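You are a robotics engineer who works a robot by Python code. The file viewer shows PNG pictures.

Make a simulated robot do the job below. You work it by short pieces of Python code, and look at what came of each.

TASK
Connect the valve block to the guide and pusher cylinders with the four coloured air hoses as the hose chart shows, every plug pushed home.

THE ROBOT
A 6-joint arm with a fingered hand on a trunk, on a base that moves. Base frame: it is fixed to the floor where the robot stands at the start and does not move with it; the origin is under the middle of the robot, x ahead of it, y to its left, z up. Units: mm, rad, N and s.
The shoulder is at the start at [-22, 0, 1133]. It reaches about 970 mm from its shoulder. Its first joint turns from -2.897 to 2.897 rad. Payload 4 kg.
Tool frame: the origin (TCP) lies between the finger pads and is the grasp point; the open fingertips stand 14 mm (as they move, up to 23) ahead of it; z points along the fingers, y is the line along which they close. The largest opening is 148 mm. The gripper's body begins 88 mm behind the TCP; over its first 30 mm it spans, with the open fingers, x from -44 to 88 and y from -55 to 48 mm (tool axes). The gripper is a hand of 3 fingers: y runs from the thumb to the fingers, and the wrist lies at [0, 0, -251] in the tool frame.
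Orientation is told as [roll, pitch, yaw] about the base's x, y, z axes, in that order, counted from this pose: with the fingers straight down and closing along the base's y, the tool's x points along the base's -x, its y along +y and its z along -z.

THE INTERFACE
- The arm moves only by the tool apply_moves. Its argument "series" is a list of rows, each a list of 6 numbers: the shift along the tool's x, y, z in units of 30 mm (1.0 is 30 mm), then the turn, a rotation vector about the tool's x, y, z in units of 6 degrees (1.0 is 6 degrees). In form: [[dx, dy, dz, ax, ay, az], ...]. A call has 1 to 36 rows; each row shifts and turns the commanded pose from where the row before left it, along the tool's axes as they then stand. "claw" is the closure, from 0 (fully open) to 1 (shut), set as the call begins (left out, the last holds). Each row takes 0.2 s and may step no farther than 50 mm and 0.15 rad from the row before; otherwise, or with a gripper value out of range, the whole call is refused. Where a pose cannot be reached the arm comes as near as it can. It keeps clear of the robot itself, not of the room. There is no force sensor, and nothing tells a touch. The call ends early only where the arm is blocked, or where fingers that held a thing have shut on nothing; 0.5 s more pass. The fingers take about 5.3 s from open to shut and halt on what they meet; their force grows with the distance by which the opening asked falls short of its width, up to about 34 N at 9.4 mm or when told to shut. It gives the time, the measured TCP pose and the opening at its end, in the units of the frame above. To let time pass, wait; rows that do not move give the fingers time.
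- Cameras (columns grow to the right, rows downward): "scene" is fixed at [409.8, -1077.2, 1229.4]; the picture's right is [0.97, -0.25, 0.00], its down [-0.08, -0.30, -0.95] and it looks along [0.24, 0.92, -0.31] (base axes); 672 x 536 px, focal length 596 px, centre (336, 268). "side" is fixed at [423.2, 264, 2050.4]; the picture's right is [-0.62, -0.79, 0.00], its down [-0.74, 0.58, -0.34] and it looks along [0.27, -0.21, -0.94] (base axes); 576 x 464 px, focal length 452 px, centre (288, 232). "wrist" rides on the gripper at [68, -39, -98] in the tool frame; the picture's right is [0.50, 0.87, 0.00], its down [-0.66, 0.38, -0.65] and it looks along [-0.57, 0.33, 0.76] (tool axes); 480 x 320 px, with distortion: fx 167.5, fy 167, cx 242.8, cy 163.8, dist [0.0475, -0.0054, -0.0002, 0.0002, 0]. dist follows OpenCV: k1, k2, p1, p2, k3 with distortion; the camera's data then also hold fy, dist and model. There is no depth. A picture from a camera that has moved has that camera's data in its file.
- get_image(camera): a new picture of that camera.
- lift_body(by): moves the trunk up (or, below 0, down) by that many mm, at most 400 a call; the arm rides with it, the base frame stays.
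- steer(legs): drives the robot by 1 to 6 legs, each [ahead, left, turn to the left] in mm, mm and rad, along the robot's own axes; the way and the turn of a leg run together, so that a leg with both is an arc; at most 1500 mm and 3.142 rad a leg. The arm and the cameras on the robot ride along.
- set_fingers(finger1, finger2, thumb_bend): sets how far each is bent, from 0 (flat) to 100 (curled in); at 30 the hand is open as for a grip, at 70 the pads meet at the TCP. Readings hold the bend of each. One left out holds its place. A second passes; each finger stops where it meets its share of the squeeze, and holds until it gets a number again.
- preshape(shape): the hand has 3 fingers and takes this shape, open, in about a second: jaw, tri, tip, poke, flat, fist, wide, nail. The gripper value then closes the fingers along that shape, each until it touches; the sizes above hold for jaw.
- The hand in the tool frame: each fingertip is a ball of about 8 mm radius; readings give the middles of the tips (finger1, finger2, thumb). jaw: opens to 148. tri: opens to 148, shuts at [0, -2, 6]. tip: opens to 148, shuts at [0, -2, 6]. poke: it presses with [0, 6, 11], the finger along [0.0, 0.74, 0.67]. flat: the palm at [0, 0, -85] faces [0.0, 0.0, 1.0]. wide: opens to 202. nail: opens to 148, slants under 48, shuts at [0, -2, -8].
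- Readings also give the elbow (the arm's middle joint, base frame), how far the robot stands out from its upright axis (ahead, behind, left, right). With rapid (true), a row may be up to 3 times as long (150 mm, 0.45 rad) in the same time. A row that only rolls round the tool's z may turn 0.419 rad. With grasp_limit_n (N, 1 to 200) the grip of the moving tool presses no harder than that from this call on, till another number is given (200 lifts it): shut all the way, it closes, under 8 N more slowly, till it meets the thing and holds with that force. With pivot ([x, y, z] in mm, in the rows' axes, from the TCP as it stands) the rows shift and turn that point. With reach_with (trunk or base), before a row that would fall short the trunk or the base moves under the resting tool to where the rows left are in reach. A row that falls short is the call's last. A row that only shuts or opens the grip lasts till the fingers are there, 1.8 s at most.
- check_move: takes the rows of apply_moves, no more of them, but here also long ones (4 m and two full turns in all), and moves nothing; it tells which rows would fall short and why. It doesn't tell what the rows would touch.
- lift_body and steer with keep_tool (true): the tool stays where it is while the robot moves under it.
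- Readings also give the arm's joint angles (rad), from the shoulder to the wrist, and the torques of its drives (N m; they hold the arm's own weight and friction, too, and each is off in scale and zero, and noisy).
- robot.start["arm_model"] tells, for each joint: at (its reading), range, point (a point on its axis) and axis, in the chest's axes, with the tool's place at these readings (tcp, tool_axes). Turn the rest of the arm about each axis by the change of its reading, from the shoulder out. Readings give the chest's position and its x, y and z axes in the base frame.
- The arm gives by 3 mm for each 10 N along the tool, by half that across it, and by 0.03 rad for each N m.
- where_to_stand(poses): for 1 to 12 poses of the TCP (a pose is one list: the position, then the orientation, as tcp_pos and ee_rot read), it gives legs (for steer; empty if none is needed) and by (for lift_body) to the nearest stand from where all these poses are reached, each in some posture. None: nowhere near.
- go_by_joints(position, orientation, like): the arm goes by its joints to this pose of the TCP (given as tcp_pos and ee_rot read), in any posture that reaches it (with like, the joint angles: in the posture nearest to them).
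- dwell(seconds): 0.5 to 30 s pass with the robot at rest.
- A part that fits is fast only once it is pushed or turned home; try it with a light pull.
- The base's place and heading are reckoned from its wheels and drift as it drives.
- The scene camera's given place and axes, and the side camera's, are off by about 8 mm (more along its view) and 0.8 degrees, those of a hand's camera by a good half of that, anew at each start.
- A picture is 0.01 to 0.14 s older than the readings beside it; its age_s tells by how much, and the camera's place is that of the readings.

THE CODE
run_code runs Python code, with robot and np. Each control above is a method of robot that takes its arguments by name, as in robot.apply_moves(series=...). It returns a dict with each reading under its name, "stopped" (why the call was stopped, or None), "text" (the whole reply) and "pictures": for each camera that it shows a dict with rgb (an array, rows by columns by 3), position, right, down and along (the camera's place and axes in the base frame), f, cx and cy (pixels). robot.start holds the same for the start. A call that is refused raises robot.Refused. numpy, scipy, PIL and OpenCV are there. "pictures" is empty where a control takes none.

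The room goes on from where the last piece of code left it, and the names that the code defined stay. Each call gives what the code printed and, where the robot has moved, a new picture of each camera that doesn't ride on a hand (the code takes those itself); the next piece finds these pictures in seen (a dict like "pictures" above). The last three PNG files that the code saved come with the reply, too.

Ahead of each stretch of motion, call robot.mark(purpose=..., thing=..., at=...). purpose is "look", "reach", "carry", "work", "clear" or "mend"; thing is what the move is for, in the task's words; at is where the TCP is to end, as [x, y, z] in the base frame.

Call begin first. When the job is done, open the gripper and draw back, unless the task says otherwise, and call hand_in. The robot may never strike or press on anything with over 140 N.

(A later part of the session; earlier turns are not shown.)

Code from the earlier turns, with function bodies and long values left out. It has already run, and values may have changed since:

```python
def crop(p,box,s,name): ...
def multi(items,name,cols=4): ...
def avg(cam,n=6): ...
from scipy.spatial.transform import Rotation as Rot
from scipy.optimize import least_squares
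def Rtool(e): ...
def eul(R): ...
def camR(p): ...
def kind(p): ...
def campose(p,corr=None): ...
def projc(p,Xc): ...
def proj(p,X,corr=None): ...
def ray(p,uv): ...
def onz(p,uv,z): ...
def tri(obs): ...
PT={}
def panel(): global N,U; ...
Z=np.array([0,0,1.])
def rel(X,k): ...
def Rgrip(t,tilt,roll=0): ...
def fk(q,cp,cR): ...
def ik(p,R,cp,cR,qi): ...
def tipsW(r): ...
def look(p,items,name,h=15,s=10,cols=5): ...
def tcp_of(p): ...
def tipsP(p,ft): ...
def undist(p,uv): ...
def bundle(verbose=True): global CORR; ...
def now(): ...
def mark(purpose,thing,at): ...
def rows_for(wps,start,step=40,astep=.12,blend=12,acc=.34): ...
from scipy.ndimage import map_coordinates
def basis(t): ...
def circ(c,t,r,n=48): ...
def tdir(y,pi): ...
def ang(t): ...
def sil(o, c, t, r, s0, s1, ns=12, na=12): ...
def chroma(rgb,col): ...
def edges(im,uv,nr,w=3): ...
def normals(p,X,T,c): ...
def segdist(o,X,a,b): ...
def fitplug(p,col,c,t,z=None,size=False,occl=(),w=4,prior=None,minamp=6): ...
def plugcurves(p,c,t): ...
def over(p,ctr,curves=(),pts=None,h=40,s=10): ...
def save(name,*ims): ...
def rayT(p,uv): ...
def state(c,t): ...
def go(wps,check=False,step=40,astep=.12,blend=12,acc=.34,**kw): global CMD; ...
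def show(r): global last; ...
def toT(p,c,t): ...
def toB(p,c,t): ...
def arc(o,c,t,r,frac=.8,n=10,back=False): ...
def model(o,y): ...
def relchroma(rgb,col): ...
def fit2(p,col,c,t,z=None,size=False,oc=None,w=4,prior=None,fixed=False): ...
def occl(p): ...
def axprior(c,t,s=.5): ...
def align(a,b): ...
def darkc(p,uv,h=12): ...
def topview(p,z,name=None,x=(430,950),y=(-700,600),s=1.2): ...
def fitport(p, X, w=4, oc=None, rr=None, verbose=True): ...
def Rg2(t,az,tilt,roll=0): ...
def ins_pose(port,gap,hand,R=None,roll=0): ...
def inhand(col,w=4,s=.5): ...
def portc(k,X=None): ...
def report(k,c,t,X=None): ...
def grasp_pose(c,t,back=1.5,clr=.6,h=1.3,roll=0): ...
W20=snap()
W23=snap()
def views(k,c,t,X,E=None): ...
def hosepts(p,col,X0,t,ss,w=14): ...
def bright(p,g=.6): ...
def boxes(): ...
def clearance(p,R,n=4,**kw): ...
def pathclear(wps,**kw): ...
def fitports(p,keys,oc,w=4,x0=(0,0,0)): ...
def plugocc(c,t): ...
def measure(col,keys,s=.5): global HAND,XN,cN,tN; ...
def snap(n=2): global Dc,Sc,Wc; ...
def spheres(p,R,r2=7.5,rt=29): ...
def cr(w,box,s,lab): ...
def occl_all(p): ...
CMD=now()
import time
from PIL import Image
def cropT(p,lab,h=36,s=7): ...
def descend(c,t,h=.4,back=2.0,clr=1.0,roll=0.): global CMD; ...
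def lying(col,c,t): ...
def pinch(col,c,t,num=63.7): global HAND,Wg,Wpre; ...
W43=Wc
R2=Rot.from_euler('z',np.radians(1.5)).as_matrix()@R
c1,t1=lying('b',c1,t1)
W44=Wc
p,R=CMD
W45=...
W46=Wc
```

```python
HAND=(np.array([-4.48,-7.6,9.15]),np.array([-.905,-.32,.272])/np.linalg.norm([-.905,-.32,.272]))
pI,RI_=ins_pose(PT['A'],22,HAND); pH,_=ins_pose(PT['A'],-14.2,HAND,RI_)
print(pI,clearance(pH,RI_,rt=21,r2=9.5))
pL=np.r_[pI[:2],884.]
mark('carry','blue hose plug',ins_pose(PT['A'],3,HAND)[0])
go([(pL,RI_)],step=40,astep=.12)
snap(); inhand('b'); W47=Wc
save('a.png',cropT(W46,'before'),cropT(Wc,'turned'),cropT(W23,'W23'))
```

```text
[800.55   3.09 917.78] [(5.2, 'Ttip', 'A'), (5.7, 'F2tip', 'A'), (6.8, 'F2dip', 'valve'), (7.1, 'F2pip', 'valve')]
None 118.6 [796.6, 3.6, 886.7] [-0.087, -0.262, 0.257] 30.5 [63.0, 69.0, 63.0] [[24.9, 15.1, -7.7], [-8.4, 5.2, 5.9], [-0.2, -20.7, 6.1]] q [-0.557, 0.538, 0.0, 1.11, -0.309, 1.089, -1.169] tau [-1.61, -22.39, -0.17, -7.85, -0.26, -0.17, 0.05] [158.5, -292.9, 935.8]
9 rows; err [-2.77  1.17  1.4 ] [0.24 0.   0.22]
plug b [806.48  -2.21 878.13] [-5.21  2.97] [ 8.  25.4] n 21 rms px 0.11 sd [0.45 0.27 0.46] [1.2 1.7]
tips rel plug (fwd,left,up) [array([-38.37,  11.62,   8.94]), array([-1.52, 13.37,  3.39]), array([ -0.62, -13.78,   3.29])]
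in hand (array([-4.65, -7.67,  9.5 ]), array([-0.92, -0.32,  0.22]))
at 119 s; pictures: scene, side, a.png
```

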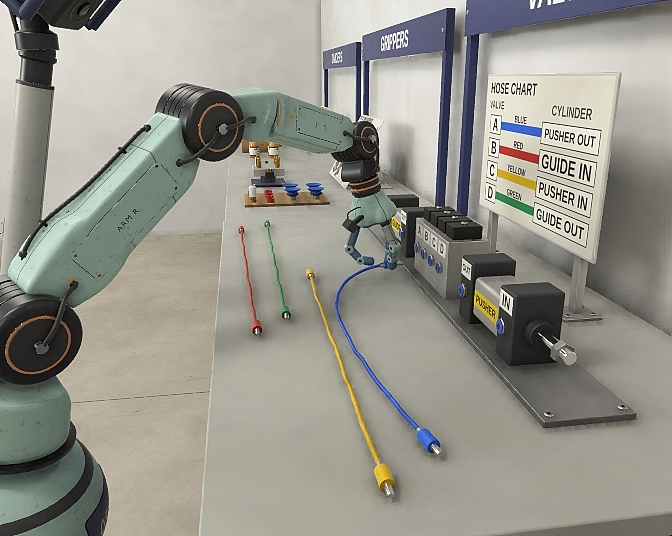

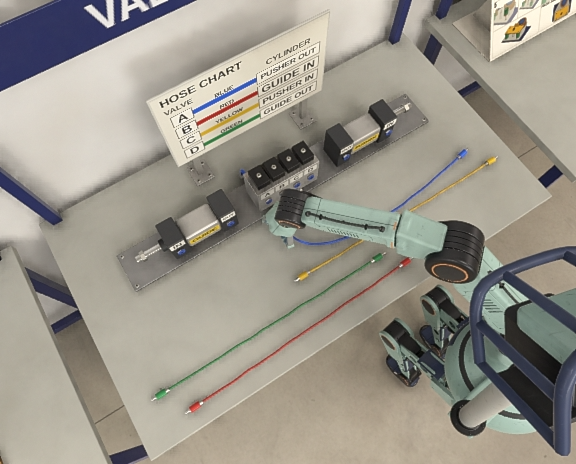

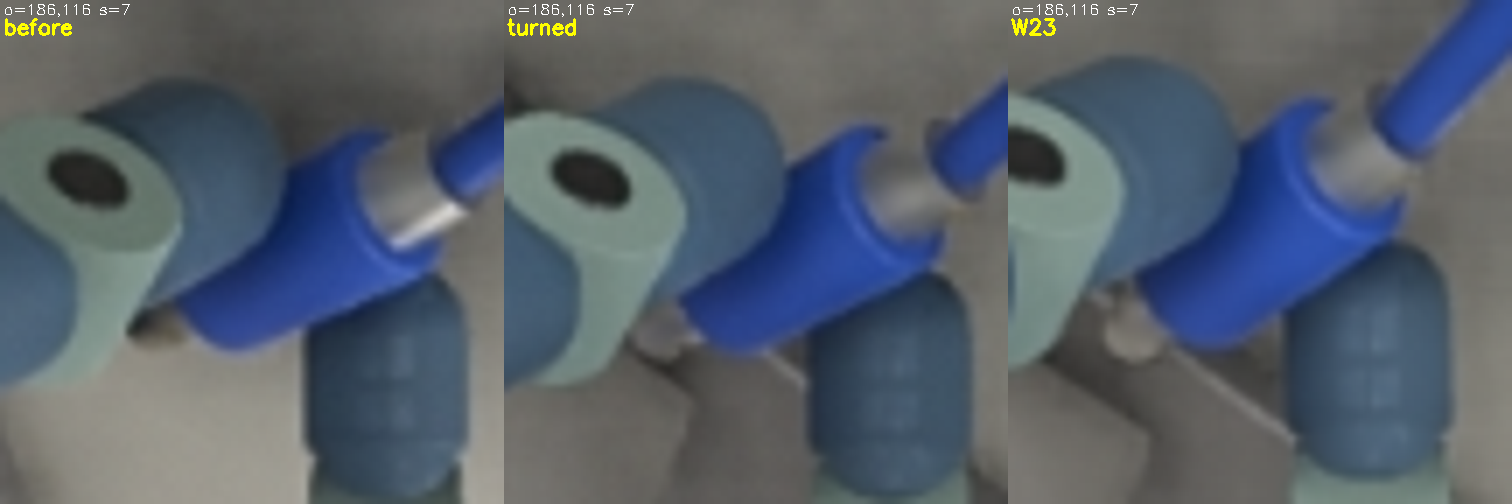

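```python
HAND=(np.array([-4.6,-7.65,9.45]),np.array([-.922,-.32,.21])/np.linalg.norm([-.922,-.32,.21]))
pI,RI_=ins_pose(PT['A'],8,HAND); pH,_=ins_pose(PT['A'],-14.2,HAND,RI_)
print(pI,clearance(pH,RI_,rt=21,r2=9.5))
CMD=now()
go([(pI,RI_)],step=30)
W48=measure('b',['A','B']); S48=Sc
Image.fromarray(np.uint8(Wc['rgb'])).resize((1440,960),Image.LANCZOS).save('c.png')
```

```text
[814.8    1.77 918.61] [(4.2, 'F2pip', 'valve'), (5.3, 'Ttip', 'A'), (5.6, 'F2dip', 'valve'), (5.7, 'F2tip', 'A')]
None 119.7 [817.4, 1.1, 917.5] [-0.069, -0.198, 0.239] 30.5 [63.0, 69.0, 63.0] [[24.9, 15.1, -7.7], [-8.4, 5.2, 5.9], [-0.2, -20.7, 6.1]] q [-0.532, 0.642, 0.0, 0.806, -0.241, 1.33, -1.253] tau [-1.88, -23.63, -0.17, -7.8, -0.2, -0.23, 0.08] [158.5, -293.0, 935.8]
3 rows; err [ 1.75 -0.56 -1.97] [-0.13  0.01 -0.37]
plug b [824.68  -5.29 908.95] [-5.4  -0.42] [ 8.  25.4] n 21 rms px 0.08 sd [0.39 0.24 0.44] [1.13 1.66]
tips rel plug (fwd,left,up) [array([-38.18,  12.15,   8.95]), array([-1.34, 13.43,  3.23]), array([ -0.77, -13.73,   3.26])]
in hand (array([-4.66, -7.7 ,  9.4 ]), array([-0.92, -0.31,  0.22]))
ports shift (in,left,up) [-0.53 -0.8   0.24] sd [0.24 0.08 0.18] n [11, 48] rms 0.21
tip rel port (in,left,up) [-5.64  0.46 -2.3 ] yaw,pitch off [ 0.07 -0.42]
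at 121 s; pictures: scene, side, a.png, b.png, c.png
```

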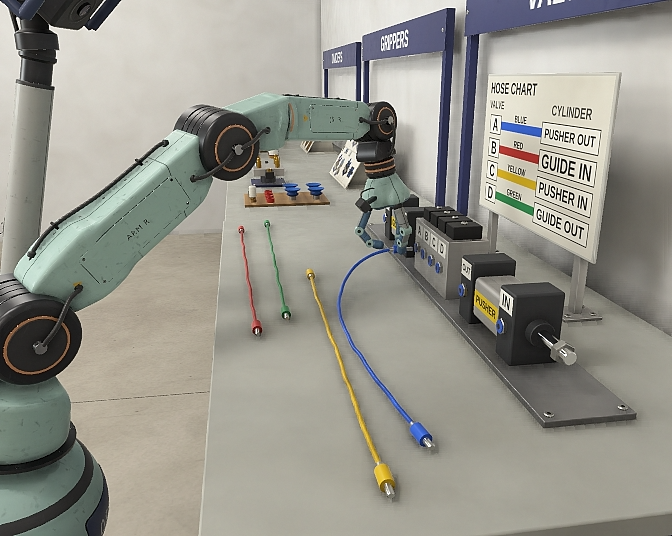

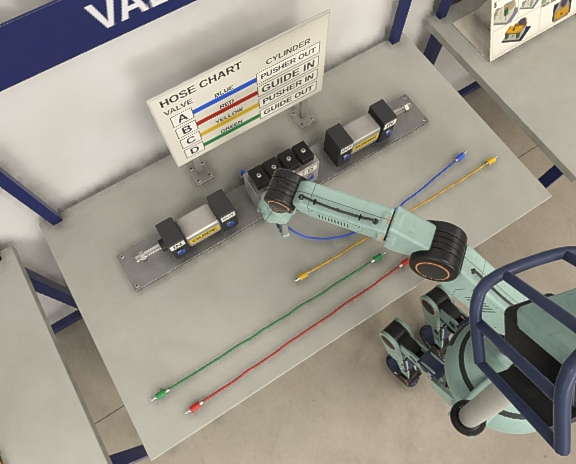

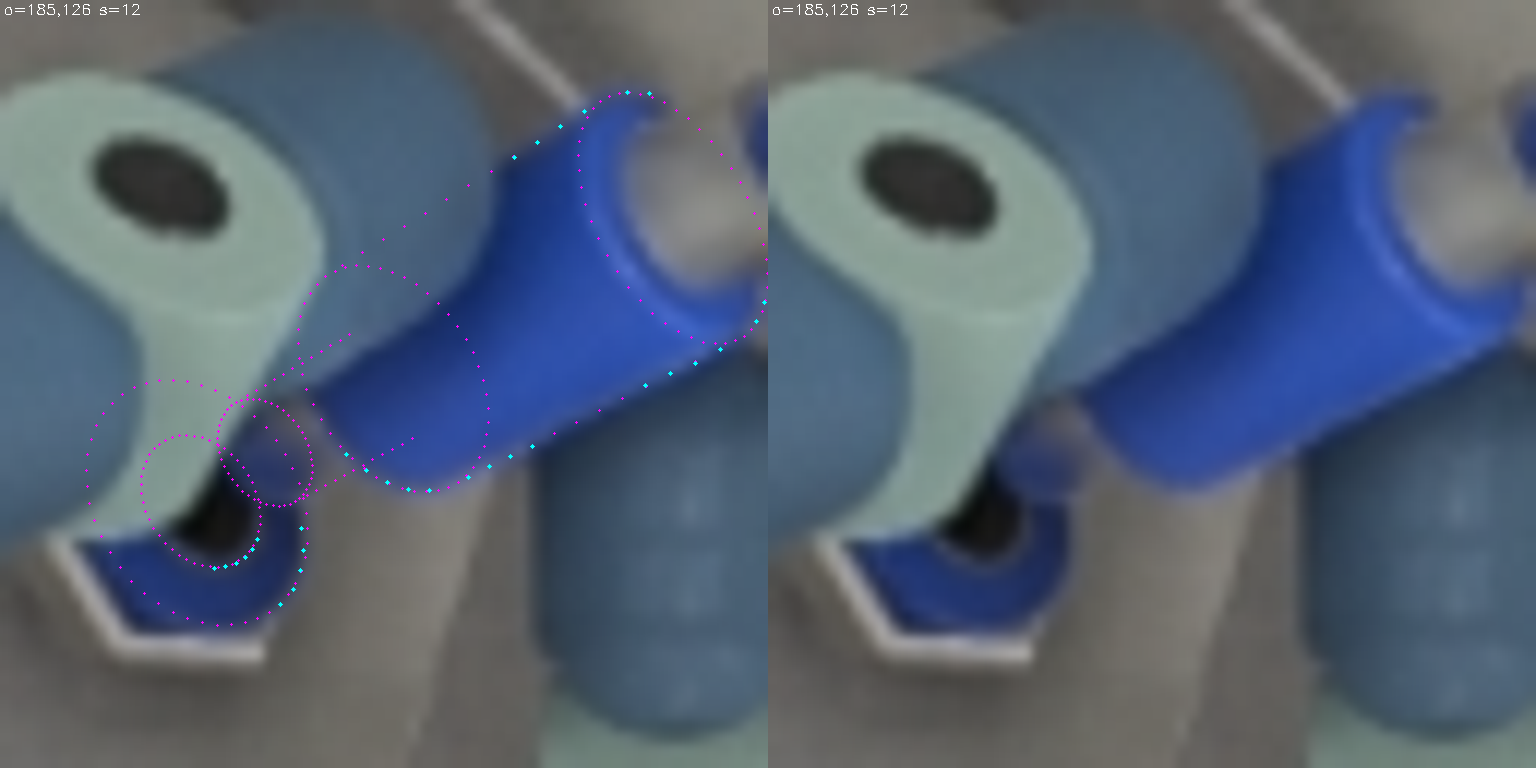

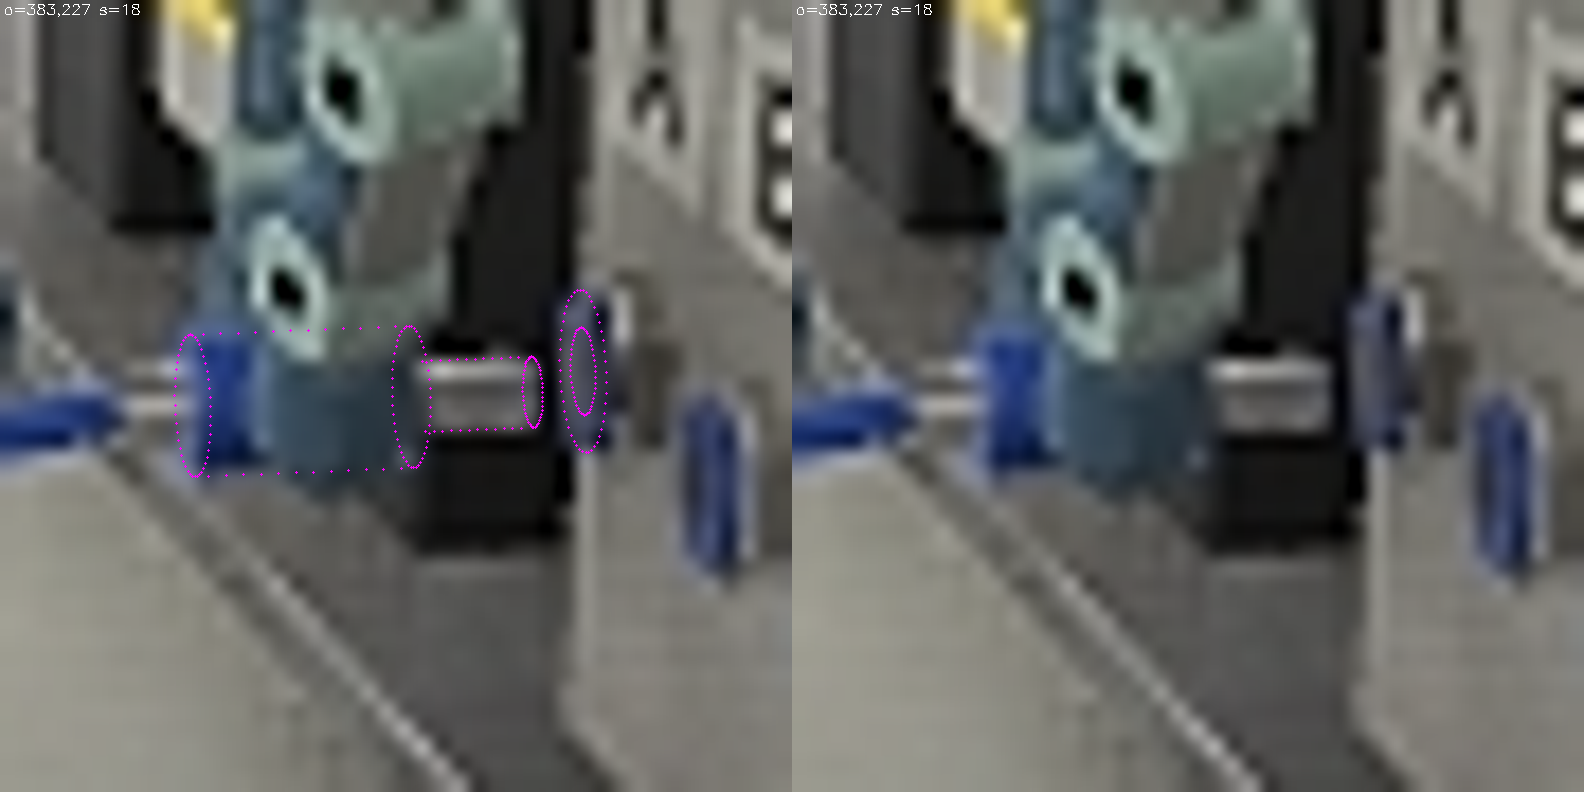

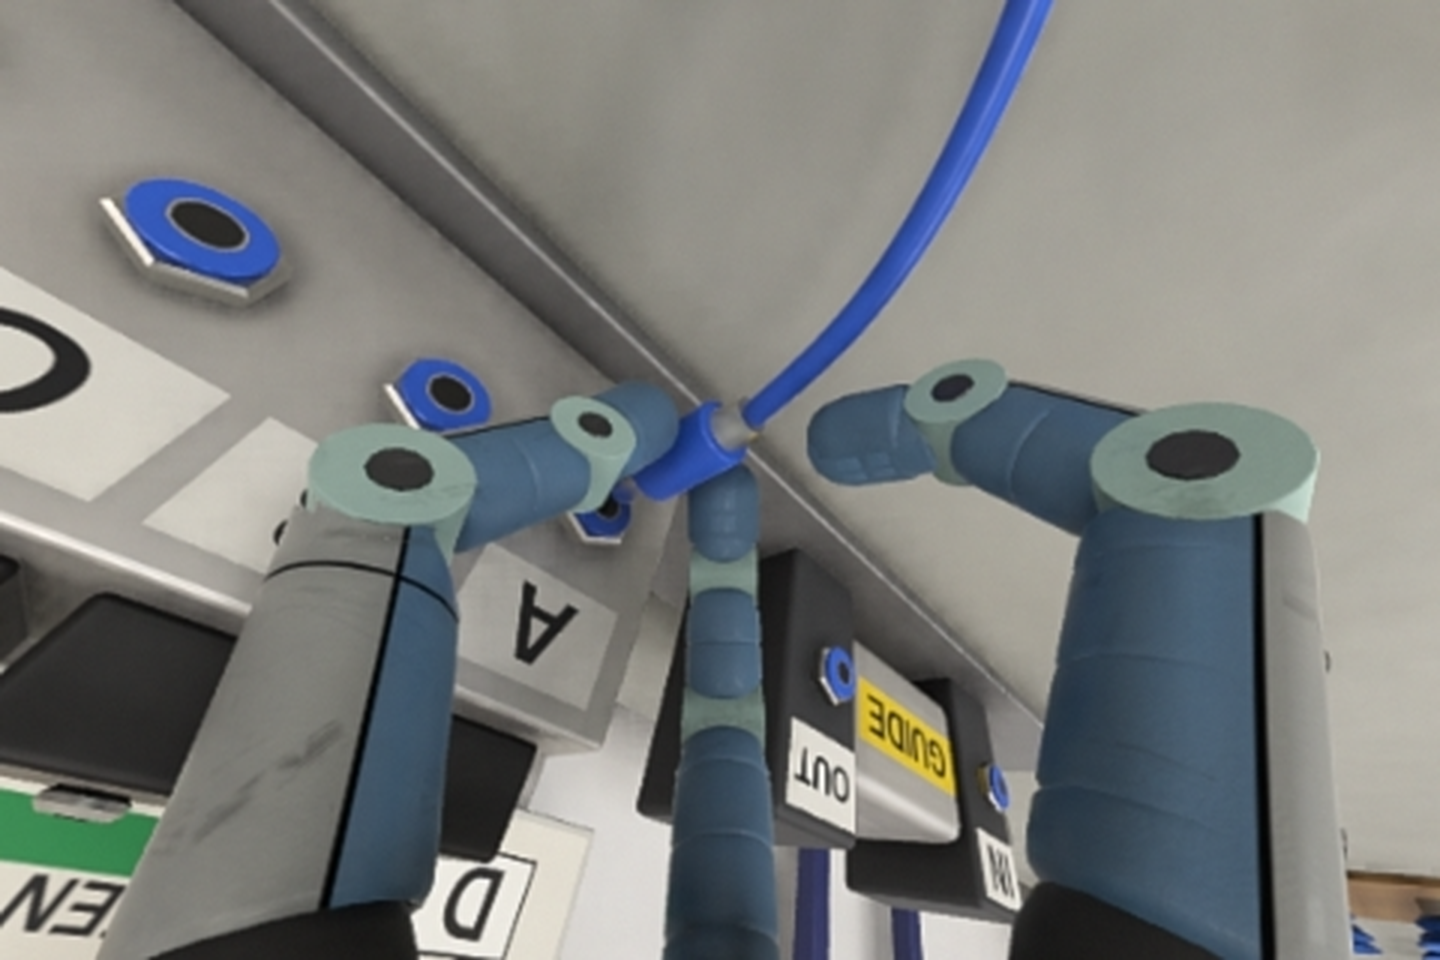

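```python
def nudge(i=0,l=0,u=0,rot=None,piv=None,step=10,**kw):
    p,R=CMD; d=i*N+l*U+u*Z
    if rot is not None:
        Q=Rot.from_rotvec(np.radians(rot[0])*N+np.radians(rot[1])*U+np.radians(rot[2])*Z).as_matrix()
        off=now()[0]-piv; p=p-off+Q@off; R=Q@R
    return go([(p+d,R)],step=step,**kw)
mark('work','blue hose plug into valve port A',ins_pose(PT['A'],-14,HAND)[0])
nudge(3.9,-.45,2.3)
W49=measure('b',['A','B','C']); S49=Sc
```

```text
None 121.6 [820.6, 0.7, 920.0] [-0.072, -0.199, 0.24] 30.5 [63.0, 69.0, 63.0] [[24.9, 15.1, -7.7], [-8.4, 5.2, 5.9], [-0.2, -20.7, 6.1]] q [-0.527, 0.656, 0.0, 0.775, -0.239, 1.346, -1.264] tau [-1.43, -23.67, -0.15, -7.88, -0.21, -0.28, 0.06] [158.5, -292.9, 935.8]
2 rows; err [ 2.08 -1.27 -2.24] [-0.11  0.08 -0.34]
plug b [828.89  -6.85 910.89] [-4.38 -1.2 ] [ 8.  25.4] n 21 rms px 0.1 sd [0.39 0.25 0.45] [1.09 1.62]
tips rel plug (fwd,left,up) [array([-38.13,  12.74,   8.54]), array([-1.2 , 13.37,  3.27]), array([ -1.11, -13.8 ,   3.29])]
in hand (array([-4.73, -7.64,  9.45]), array([-0.93, -0.3 ,  0.23]))
ports shift (in,left,up) [-0.27 -0.47 -0.57] sd [0.14 0.05 0.12] n [4, 48, 48] rms 0.27
tip rel port (in,left,up) [-1.57 -0.54  0.08] yaw,pitch off [ 1.1 -1.2]
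at 122 s; pictures: scene, side, a.png, b.png
```

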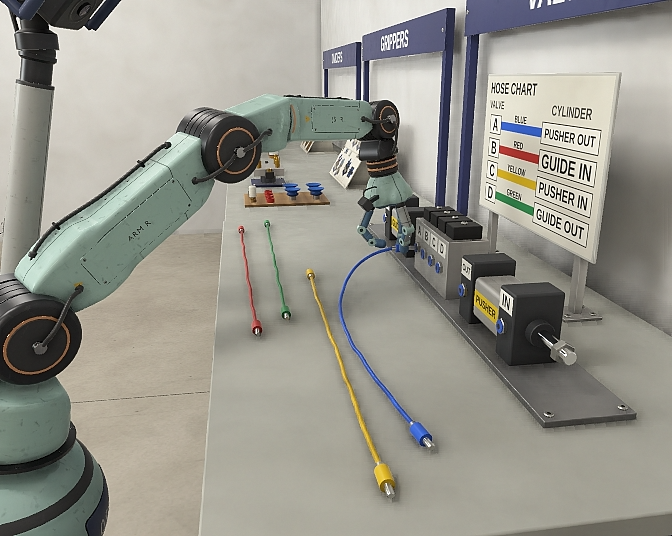

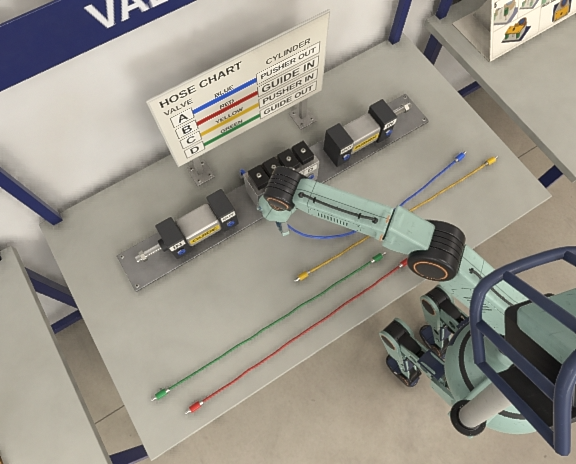

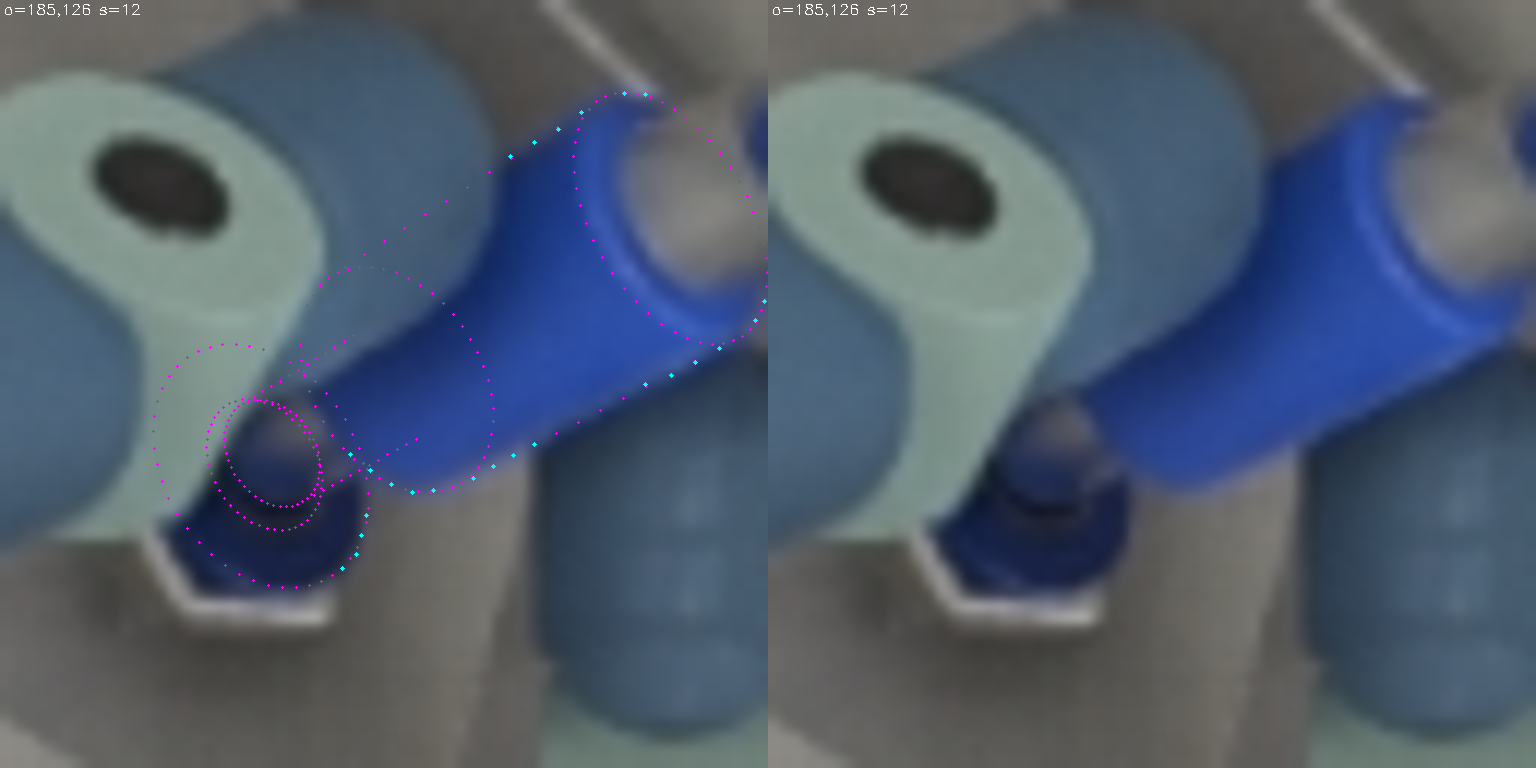

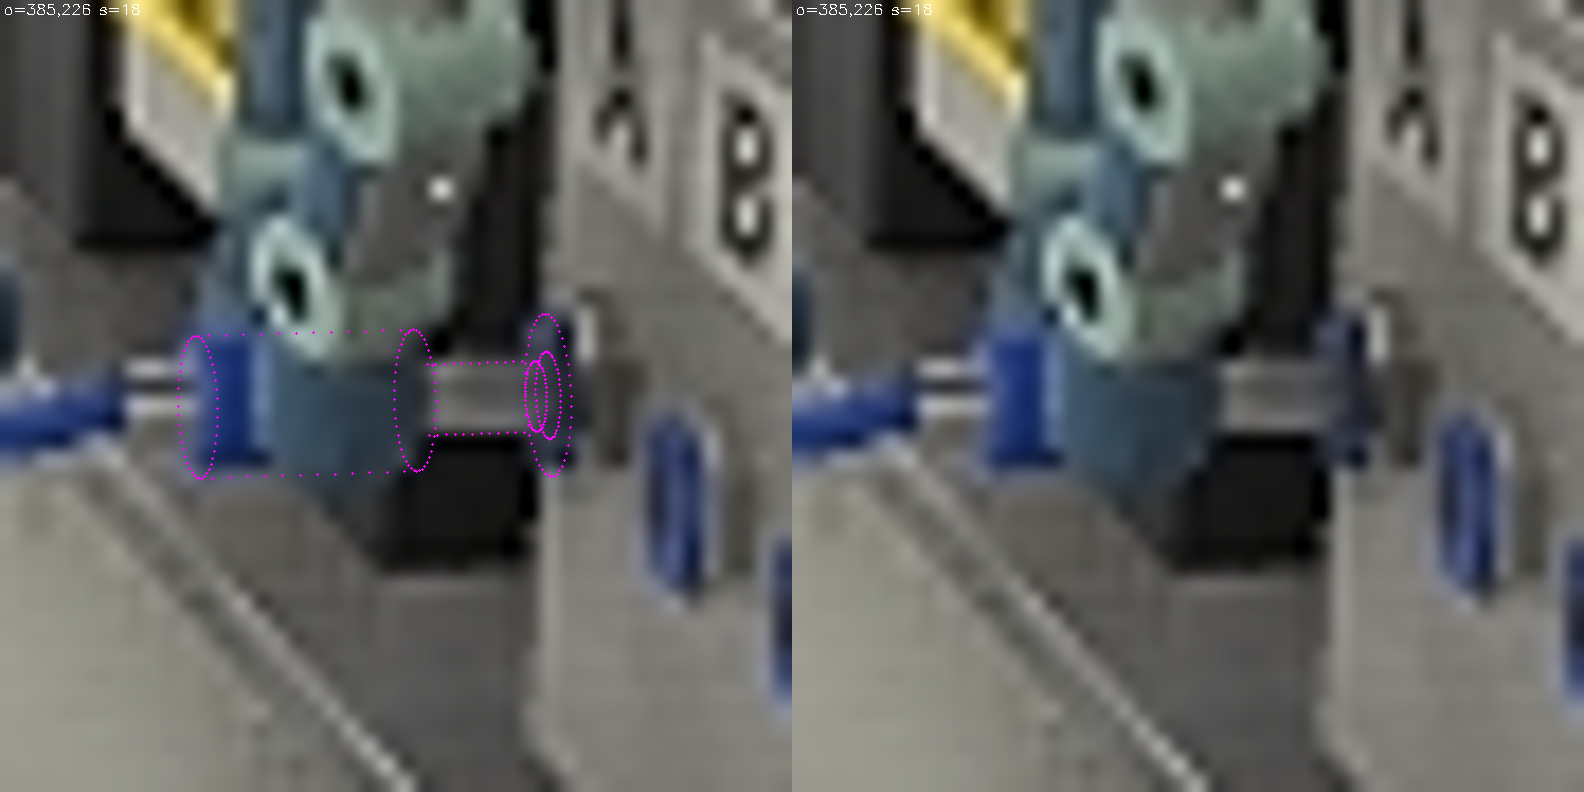

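```python
nudge(3.2,.6,.25)
W50=measure('b',['A','B','C']); S50=Sc
```

```text
None 122.2 [824.6, 1.7, 920.4] [-0.072, -0.198, 0.24] 30.5 [63.0, 69.0, 63.0] [[24.9, 15.1, -7.7], [-8.4, 5.2, 5.9], [-0.2, -20.7, 6.1]] q [-0.525, 0.67, 0.0, 0.744, -0.237, 1.361, -1.271] tau [-1.48, -24.05, -0.12, -8.5, -0.18, -0.29, 0.01] [158.6, -292.9, 935.8]
1 rows; err [ 2.61 -0.85 -1.68] [-0.19  0.09 -0.32]
plug b [832.25  -6.31 911.38] [-4.93  0.01] [ 8.  25.4] n 21 rms px 0.15 sd [0.43 0.27 0.5 ] [1.23 1.88]
tips rel plug (fwd,left,up) [array([-37.75,  12.56,   9.69]), array([-0.95, 13.56,  3.64]), array([ -0.59, -13.61,   3.69])]
in hand (array([-4.3 , -7.7 ,  9.74]), array([-0.93, -0.31,  0.21]))
ports shift (in,left,up) [ 0.22  0.07 -0.4 ] sd [0.14 0.05 0.13] n [3, 48, 48] rms 0.3
tip rel port (in,left,up) [ 1.23 -0.48  0.97] yaw,pitch off [0.54 0.01]
at 124 s; pictures: scene, side, a.png, b.png
```

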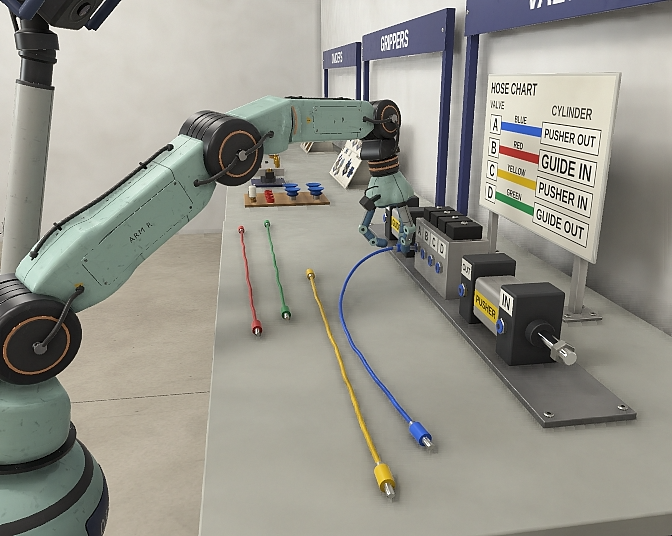

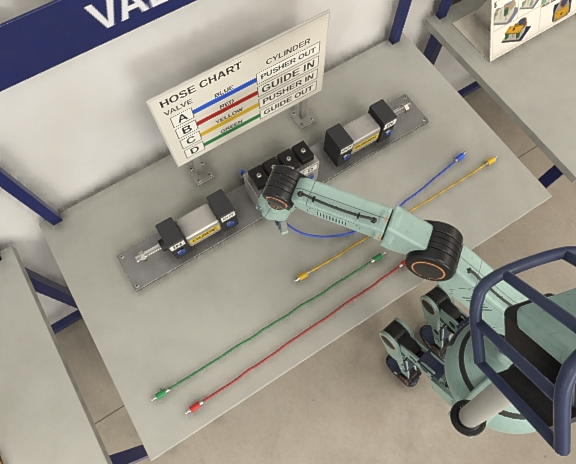

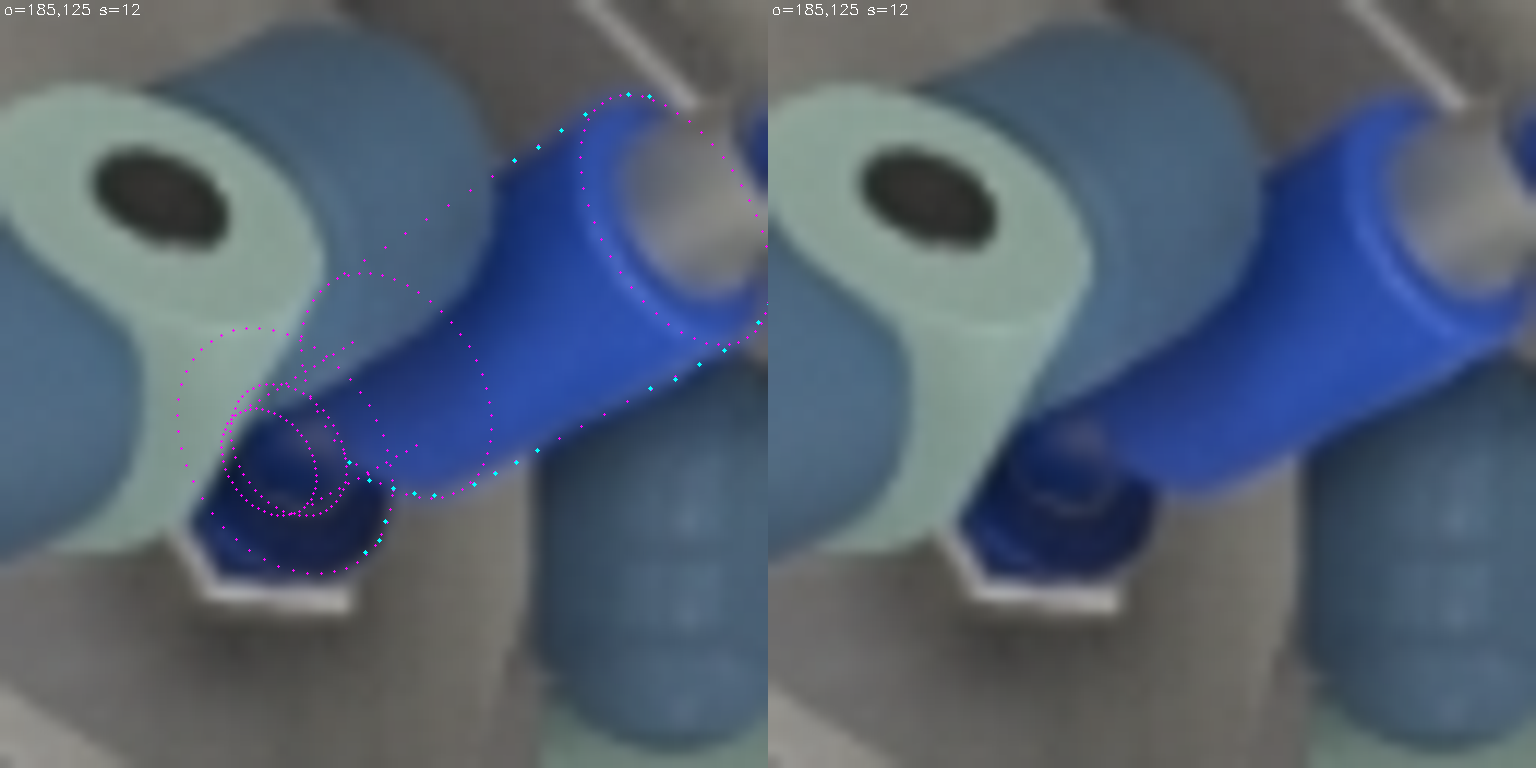

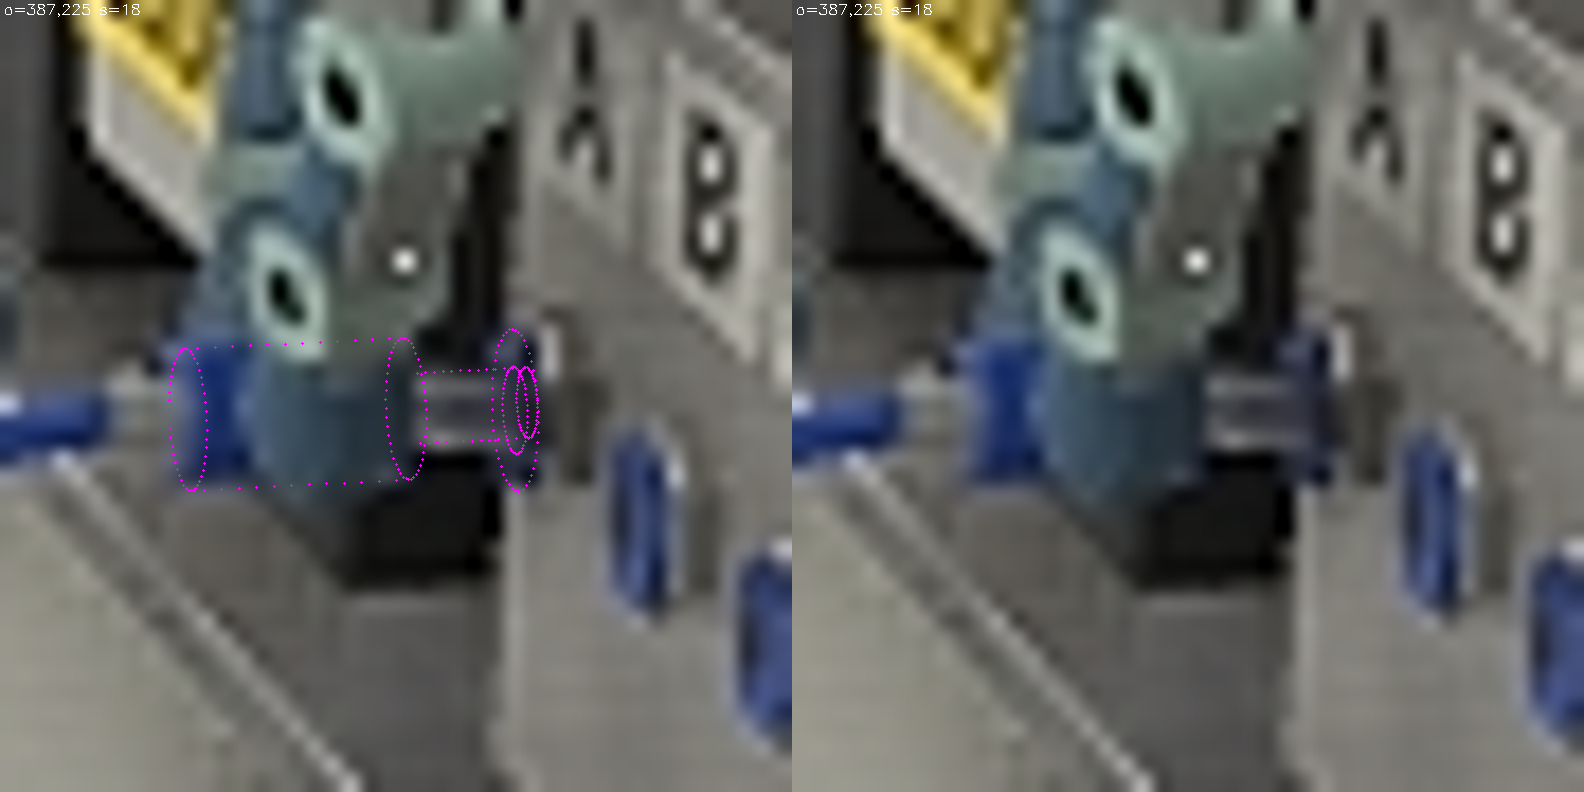

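```python
from scipy.ndimage import gaussian_filter
def shift(pa,pb,uv,h=5,col='b',gray=False):
    def ch(p):
        f=p['rgb'].astype(float)+8
        return gaussian_filter(np.log(f.mean(2)) if gray else chroma(p['rgb'],col)/f.sum(2),.8)
    A,B=ch(pa),ch(pb); y,x=np.mgrid[-h:h+1,-h:h+1]; x=x+uv[0]-.5;y=y+uv[1]-.5
    a=map_coordinates(A,[y,x],order=3).ravel()
    s=least_squares(lambda d:map_coordinates(B,[y+d[1],x+d[0]],order=1).ravel()*d[2]+d[3]-a,[0.01,0.01,1,0],diff_step=None); return s.x[:2]
snap(); W51=Wc
pts={'rear':(185+630/12,126+110/12),'front':(185+420/12,126+470/12)}
for a,b in(('W46','W47'),('W47','W48'),('W48','W49'),('W49','W50'),('W50','W51')):
    A,B=globals()[a],globals()[b]
    print(a,b,{k:shift(A,B,v,4) for k,v in pts.items()},'thumb',shift(A,B,(185+160/12,126+186/12),7,gray=True),'F2',shift(A,B,(241,188),12))
save('a.png',cropT(W49,'49',h=28,s=9),cropT(W50,'50',h=28,s=9),cropT(W51,'51',h=28,s=9))
```

```text
W46 W47 {'rear': array([-0.69, -0.3 ]), 'front': array([0.08, 0.49])} thumb [-0.05 -0.09] F2 [-0.18 -0.07]
W47 W48 {'rear': array([-0.21, -0.34]), 'front': array([0.05, 0.25])} thumb [-0.04  0.03] F2 [0.25 0.07]
W48 W49 {'rear': array([-0.19,  0.19]), 'front': array([0.39, 0.05])} thumb [-0.  0.] F2 [ 0.02 -0.01]
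W49 W50 {'rear': array([ 0.37, -0.91]), 'front': array([ 1.5, -0.7])} thumb [-0.03 -0.04] F2 [-0.01 -0.04]
W50 W51 {'rear': array([-0.08, -0.09]), 'front': array([-0.04, -0.15])} thumb [0.03 0.03] F2 [-0.11 -0.06]
at 126 s; pictures: a.png
```

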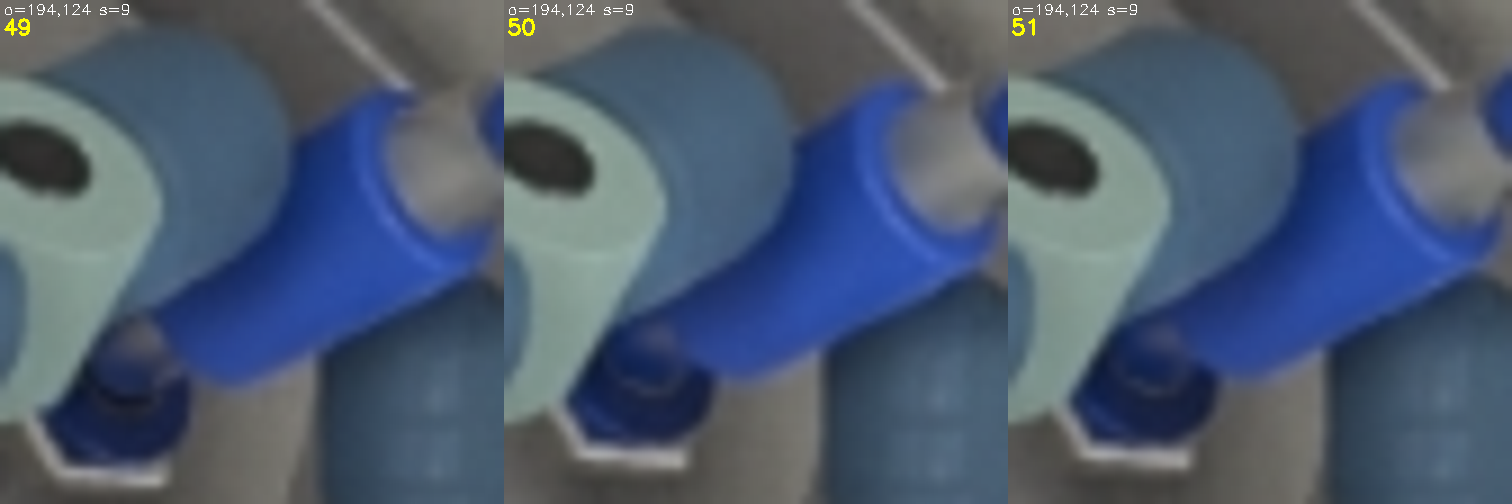

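```python
def slip(A,B):
    c,t=toB(A,*HAND); t_,a_,b_=basis(t); o,_=campose(A); v=np.cross(t,c-o); v/=np.linalg.norm(v)
    q=[proj(A,c-t*12.2+s*7*v) for s in(1,-1)]; q=min(q,key=lambda x:x[1]); ax=proj(A,c-t*12)-proj(A,c-t*13); sc=np.linalg.norm(ax); ax/=sc
    d=shift(A,B,q,4,col=COL); print('rear shift: fwd mm',round(d@ax/sc,2),'perp px (+ = up/left)',round(d@[ax[1],-ax[0]],2))
COL='b'
nudge(2.5,.2,0)
W52=measure('b',['A','B','C'],s=2); S52=Sc; slip(W51,W52)
```

```text
None 126.7 [826.4, 0.9, 919.8] [-0.07, -0.198, 0.24] 30.5 [63.0, 69.0, 63.0] [[24.9, 15.1, -7.7], [-8.4, 5.2, 5.9], [-0.2, -20.7, 6.1]] q [-0.524, 0.682, 0.0, 0.721, -0.237, 1.372, -1.272] tau [-1.04, -24.02, -0.27, -8.55, -0.24, -0.62, -0.05] [158.2, -293.0, 935.8]
1 rows; err [ 1.15 -0.72 -1.68] [-0.08  0.09 -0.36]
plug b [832.7   -6.5  911.75] [-5.04 -2.33] [ 8.  25.4] n 22 rms px 0.11 sd [0.54 0.32 0.6 ] [1.12 1.68]
tips rel plug (fwd,left,up) [array([-37.47,  12.85,   7.78]), array([-0.45, 13.89,  3.24]), array([ -0.06, -13.27,   3.26])]
in hand (array([-3.67, -7.85,  9.21]), array([-0.92, -0.3 ,  0.25]))
ports shift (in,left,up) [-0.7  -0.32 -0.47] sd [0.14 0.05 0.13] n [3, 48, 48] rms 0.32
tip rel port (in,left,up) [ 2.6  -0.28  0.31] yaw,pitch off [ 0.44 -2.33]
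rear shift: fwd mm -0.45 perp px (+ = up/left) 0.19
at 127 s; pictures: scene, side, a.png, b.png
```

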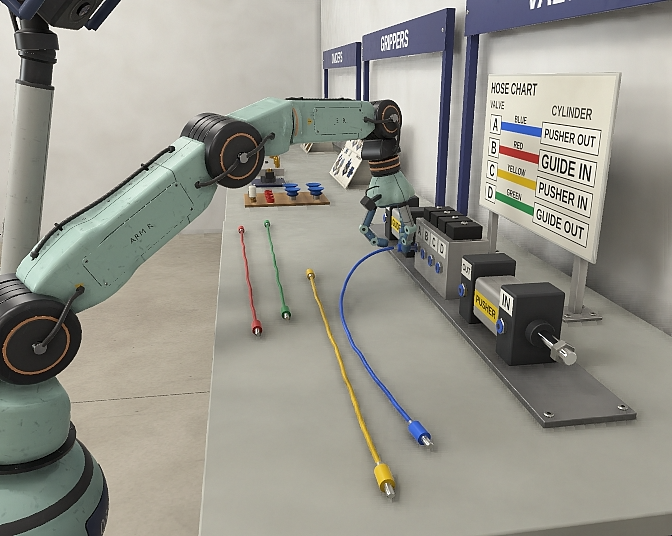

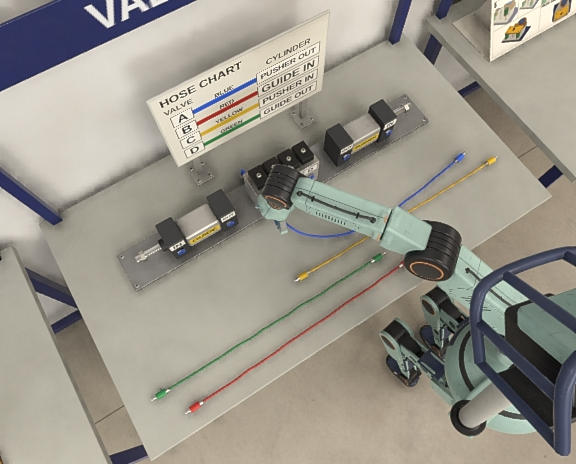

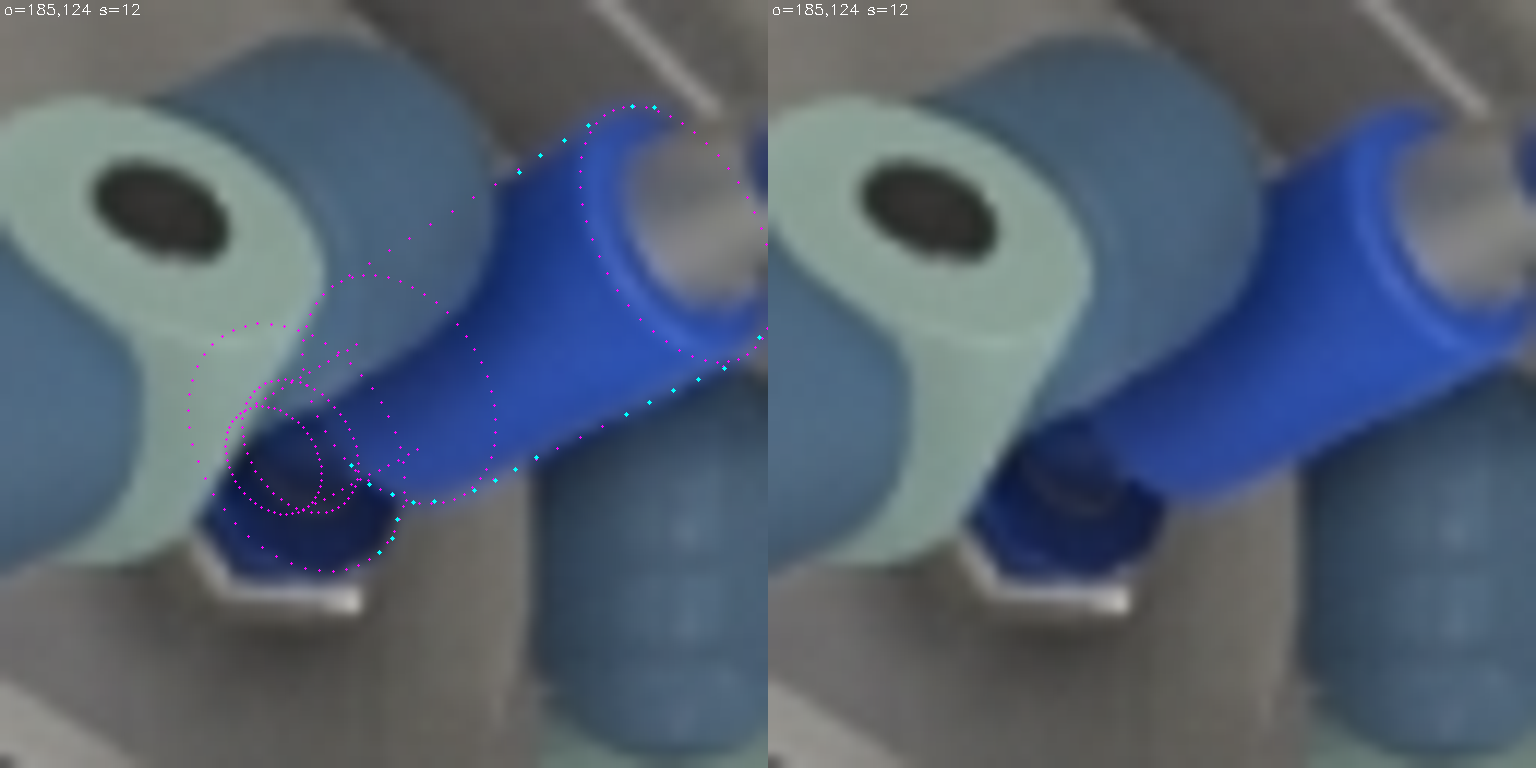

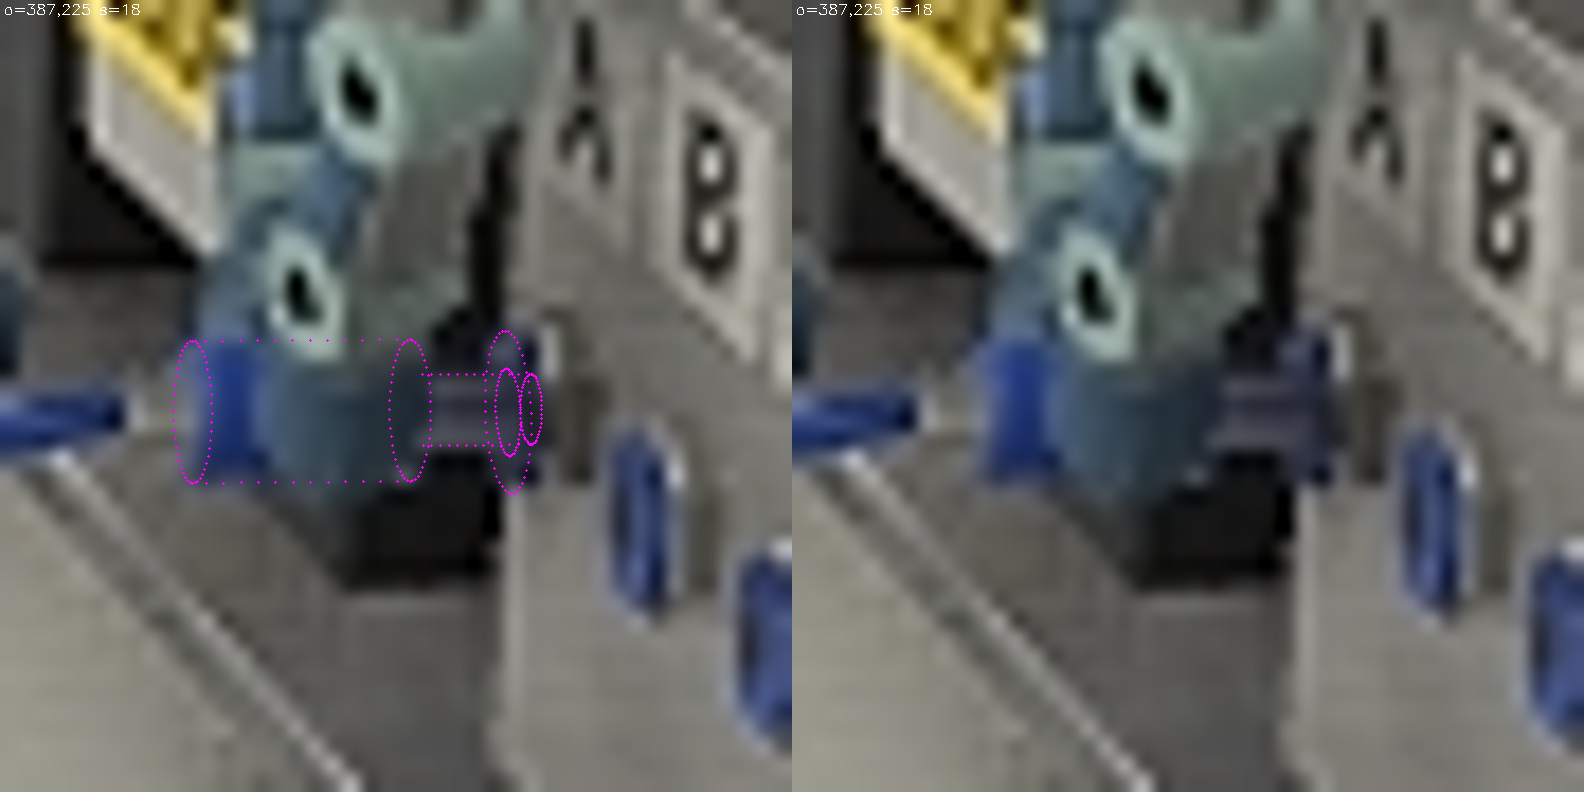

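```python
nudge(5,.2,0,step=20)
W53=measure('b',['A','B','C'],s=2); S53=Sc; slip(W52,W53)
```

```text
None 127.5 [831.7, 0.2, 918.9] [-0.07, -0.198, 0.238] 32.4 [63.0, 69.0, 63.0] [[24.9, 15.1, -7.7], [-6.7, 4.7, 7.5], [0.3, -22.4, 6.6]] q [-0.52, 0.709, 0.0, 0.672, -0.234, 1.393, -1.281] tau [-2.0, -23.97, -0.16, -7.93, -0.24, -0.37, -0.04] [158.4, -293.0, 935.8]
1 rows; err [ 3.02 -0.59 -2.4 ] [-0.19  0.11 -0.36]
plug b [838.44  -7.86 908.53] [-3.83  3.93] [ 8.  25.4] n 23 rms px 0.17 sd [0.49 0.28 0.57] [1.29 2.27]
tips rel plug (fwd,left,up) [array([-34.9 ,  14.91,  14.22]), array([ 0.17, 14.18,  3.88]), array([  1.33, -13.77,   5.25])]
in hand (array([-1.83, -8.59, 11.47]), array([-0.95, -0.29,  0.14]))
ports shift (in,left,up) [ 0.58 -0.61 -0.61] sd [0.12 0.05 0.12] n [3, 48, 48] rms 0.34
tip rel port (in,left,up) [ 7.11 -0.25  0.17] yaw,pitch off [1.64 3.93]
rear shift: fwd mm -2.3 perp px (+ = up/left) -4.35
at 128 s; pictures: scene, side, a.png, b.png
```

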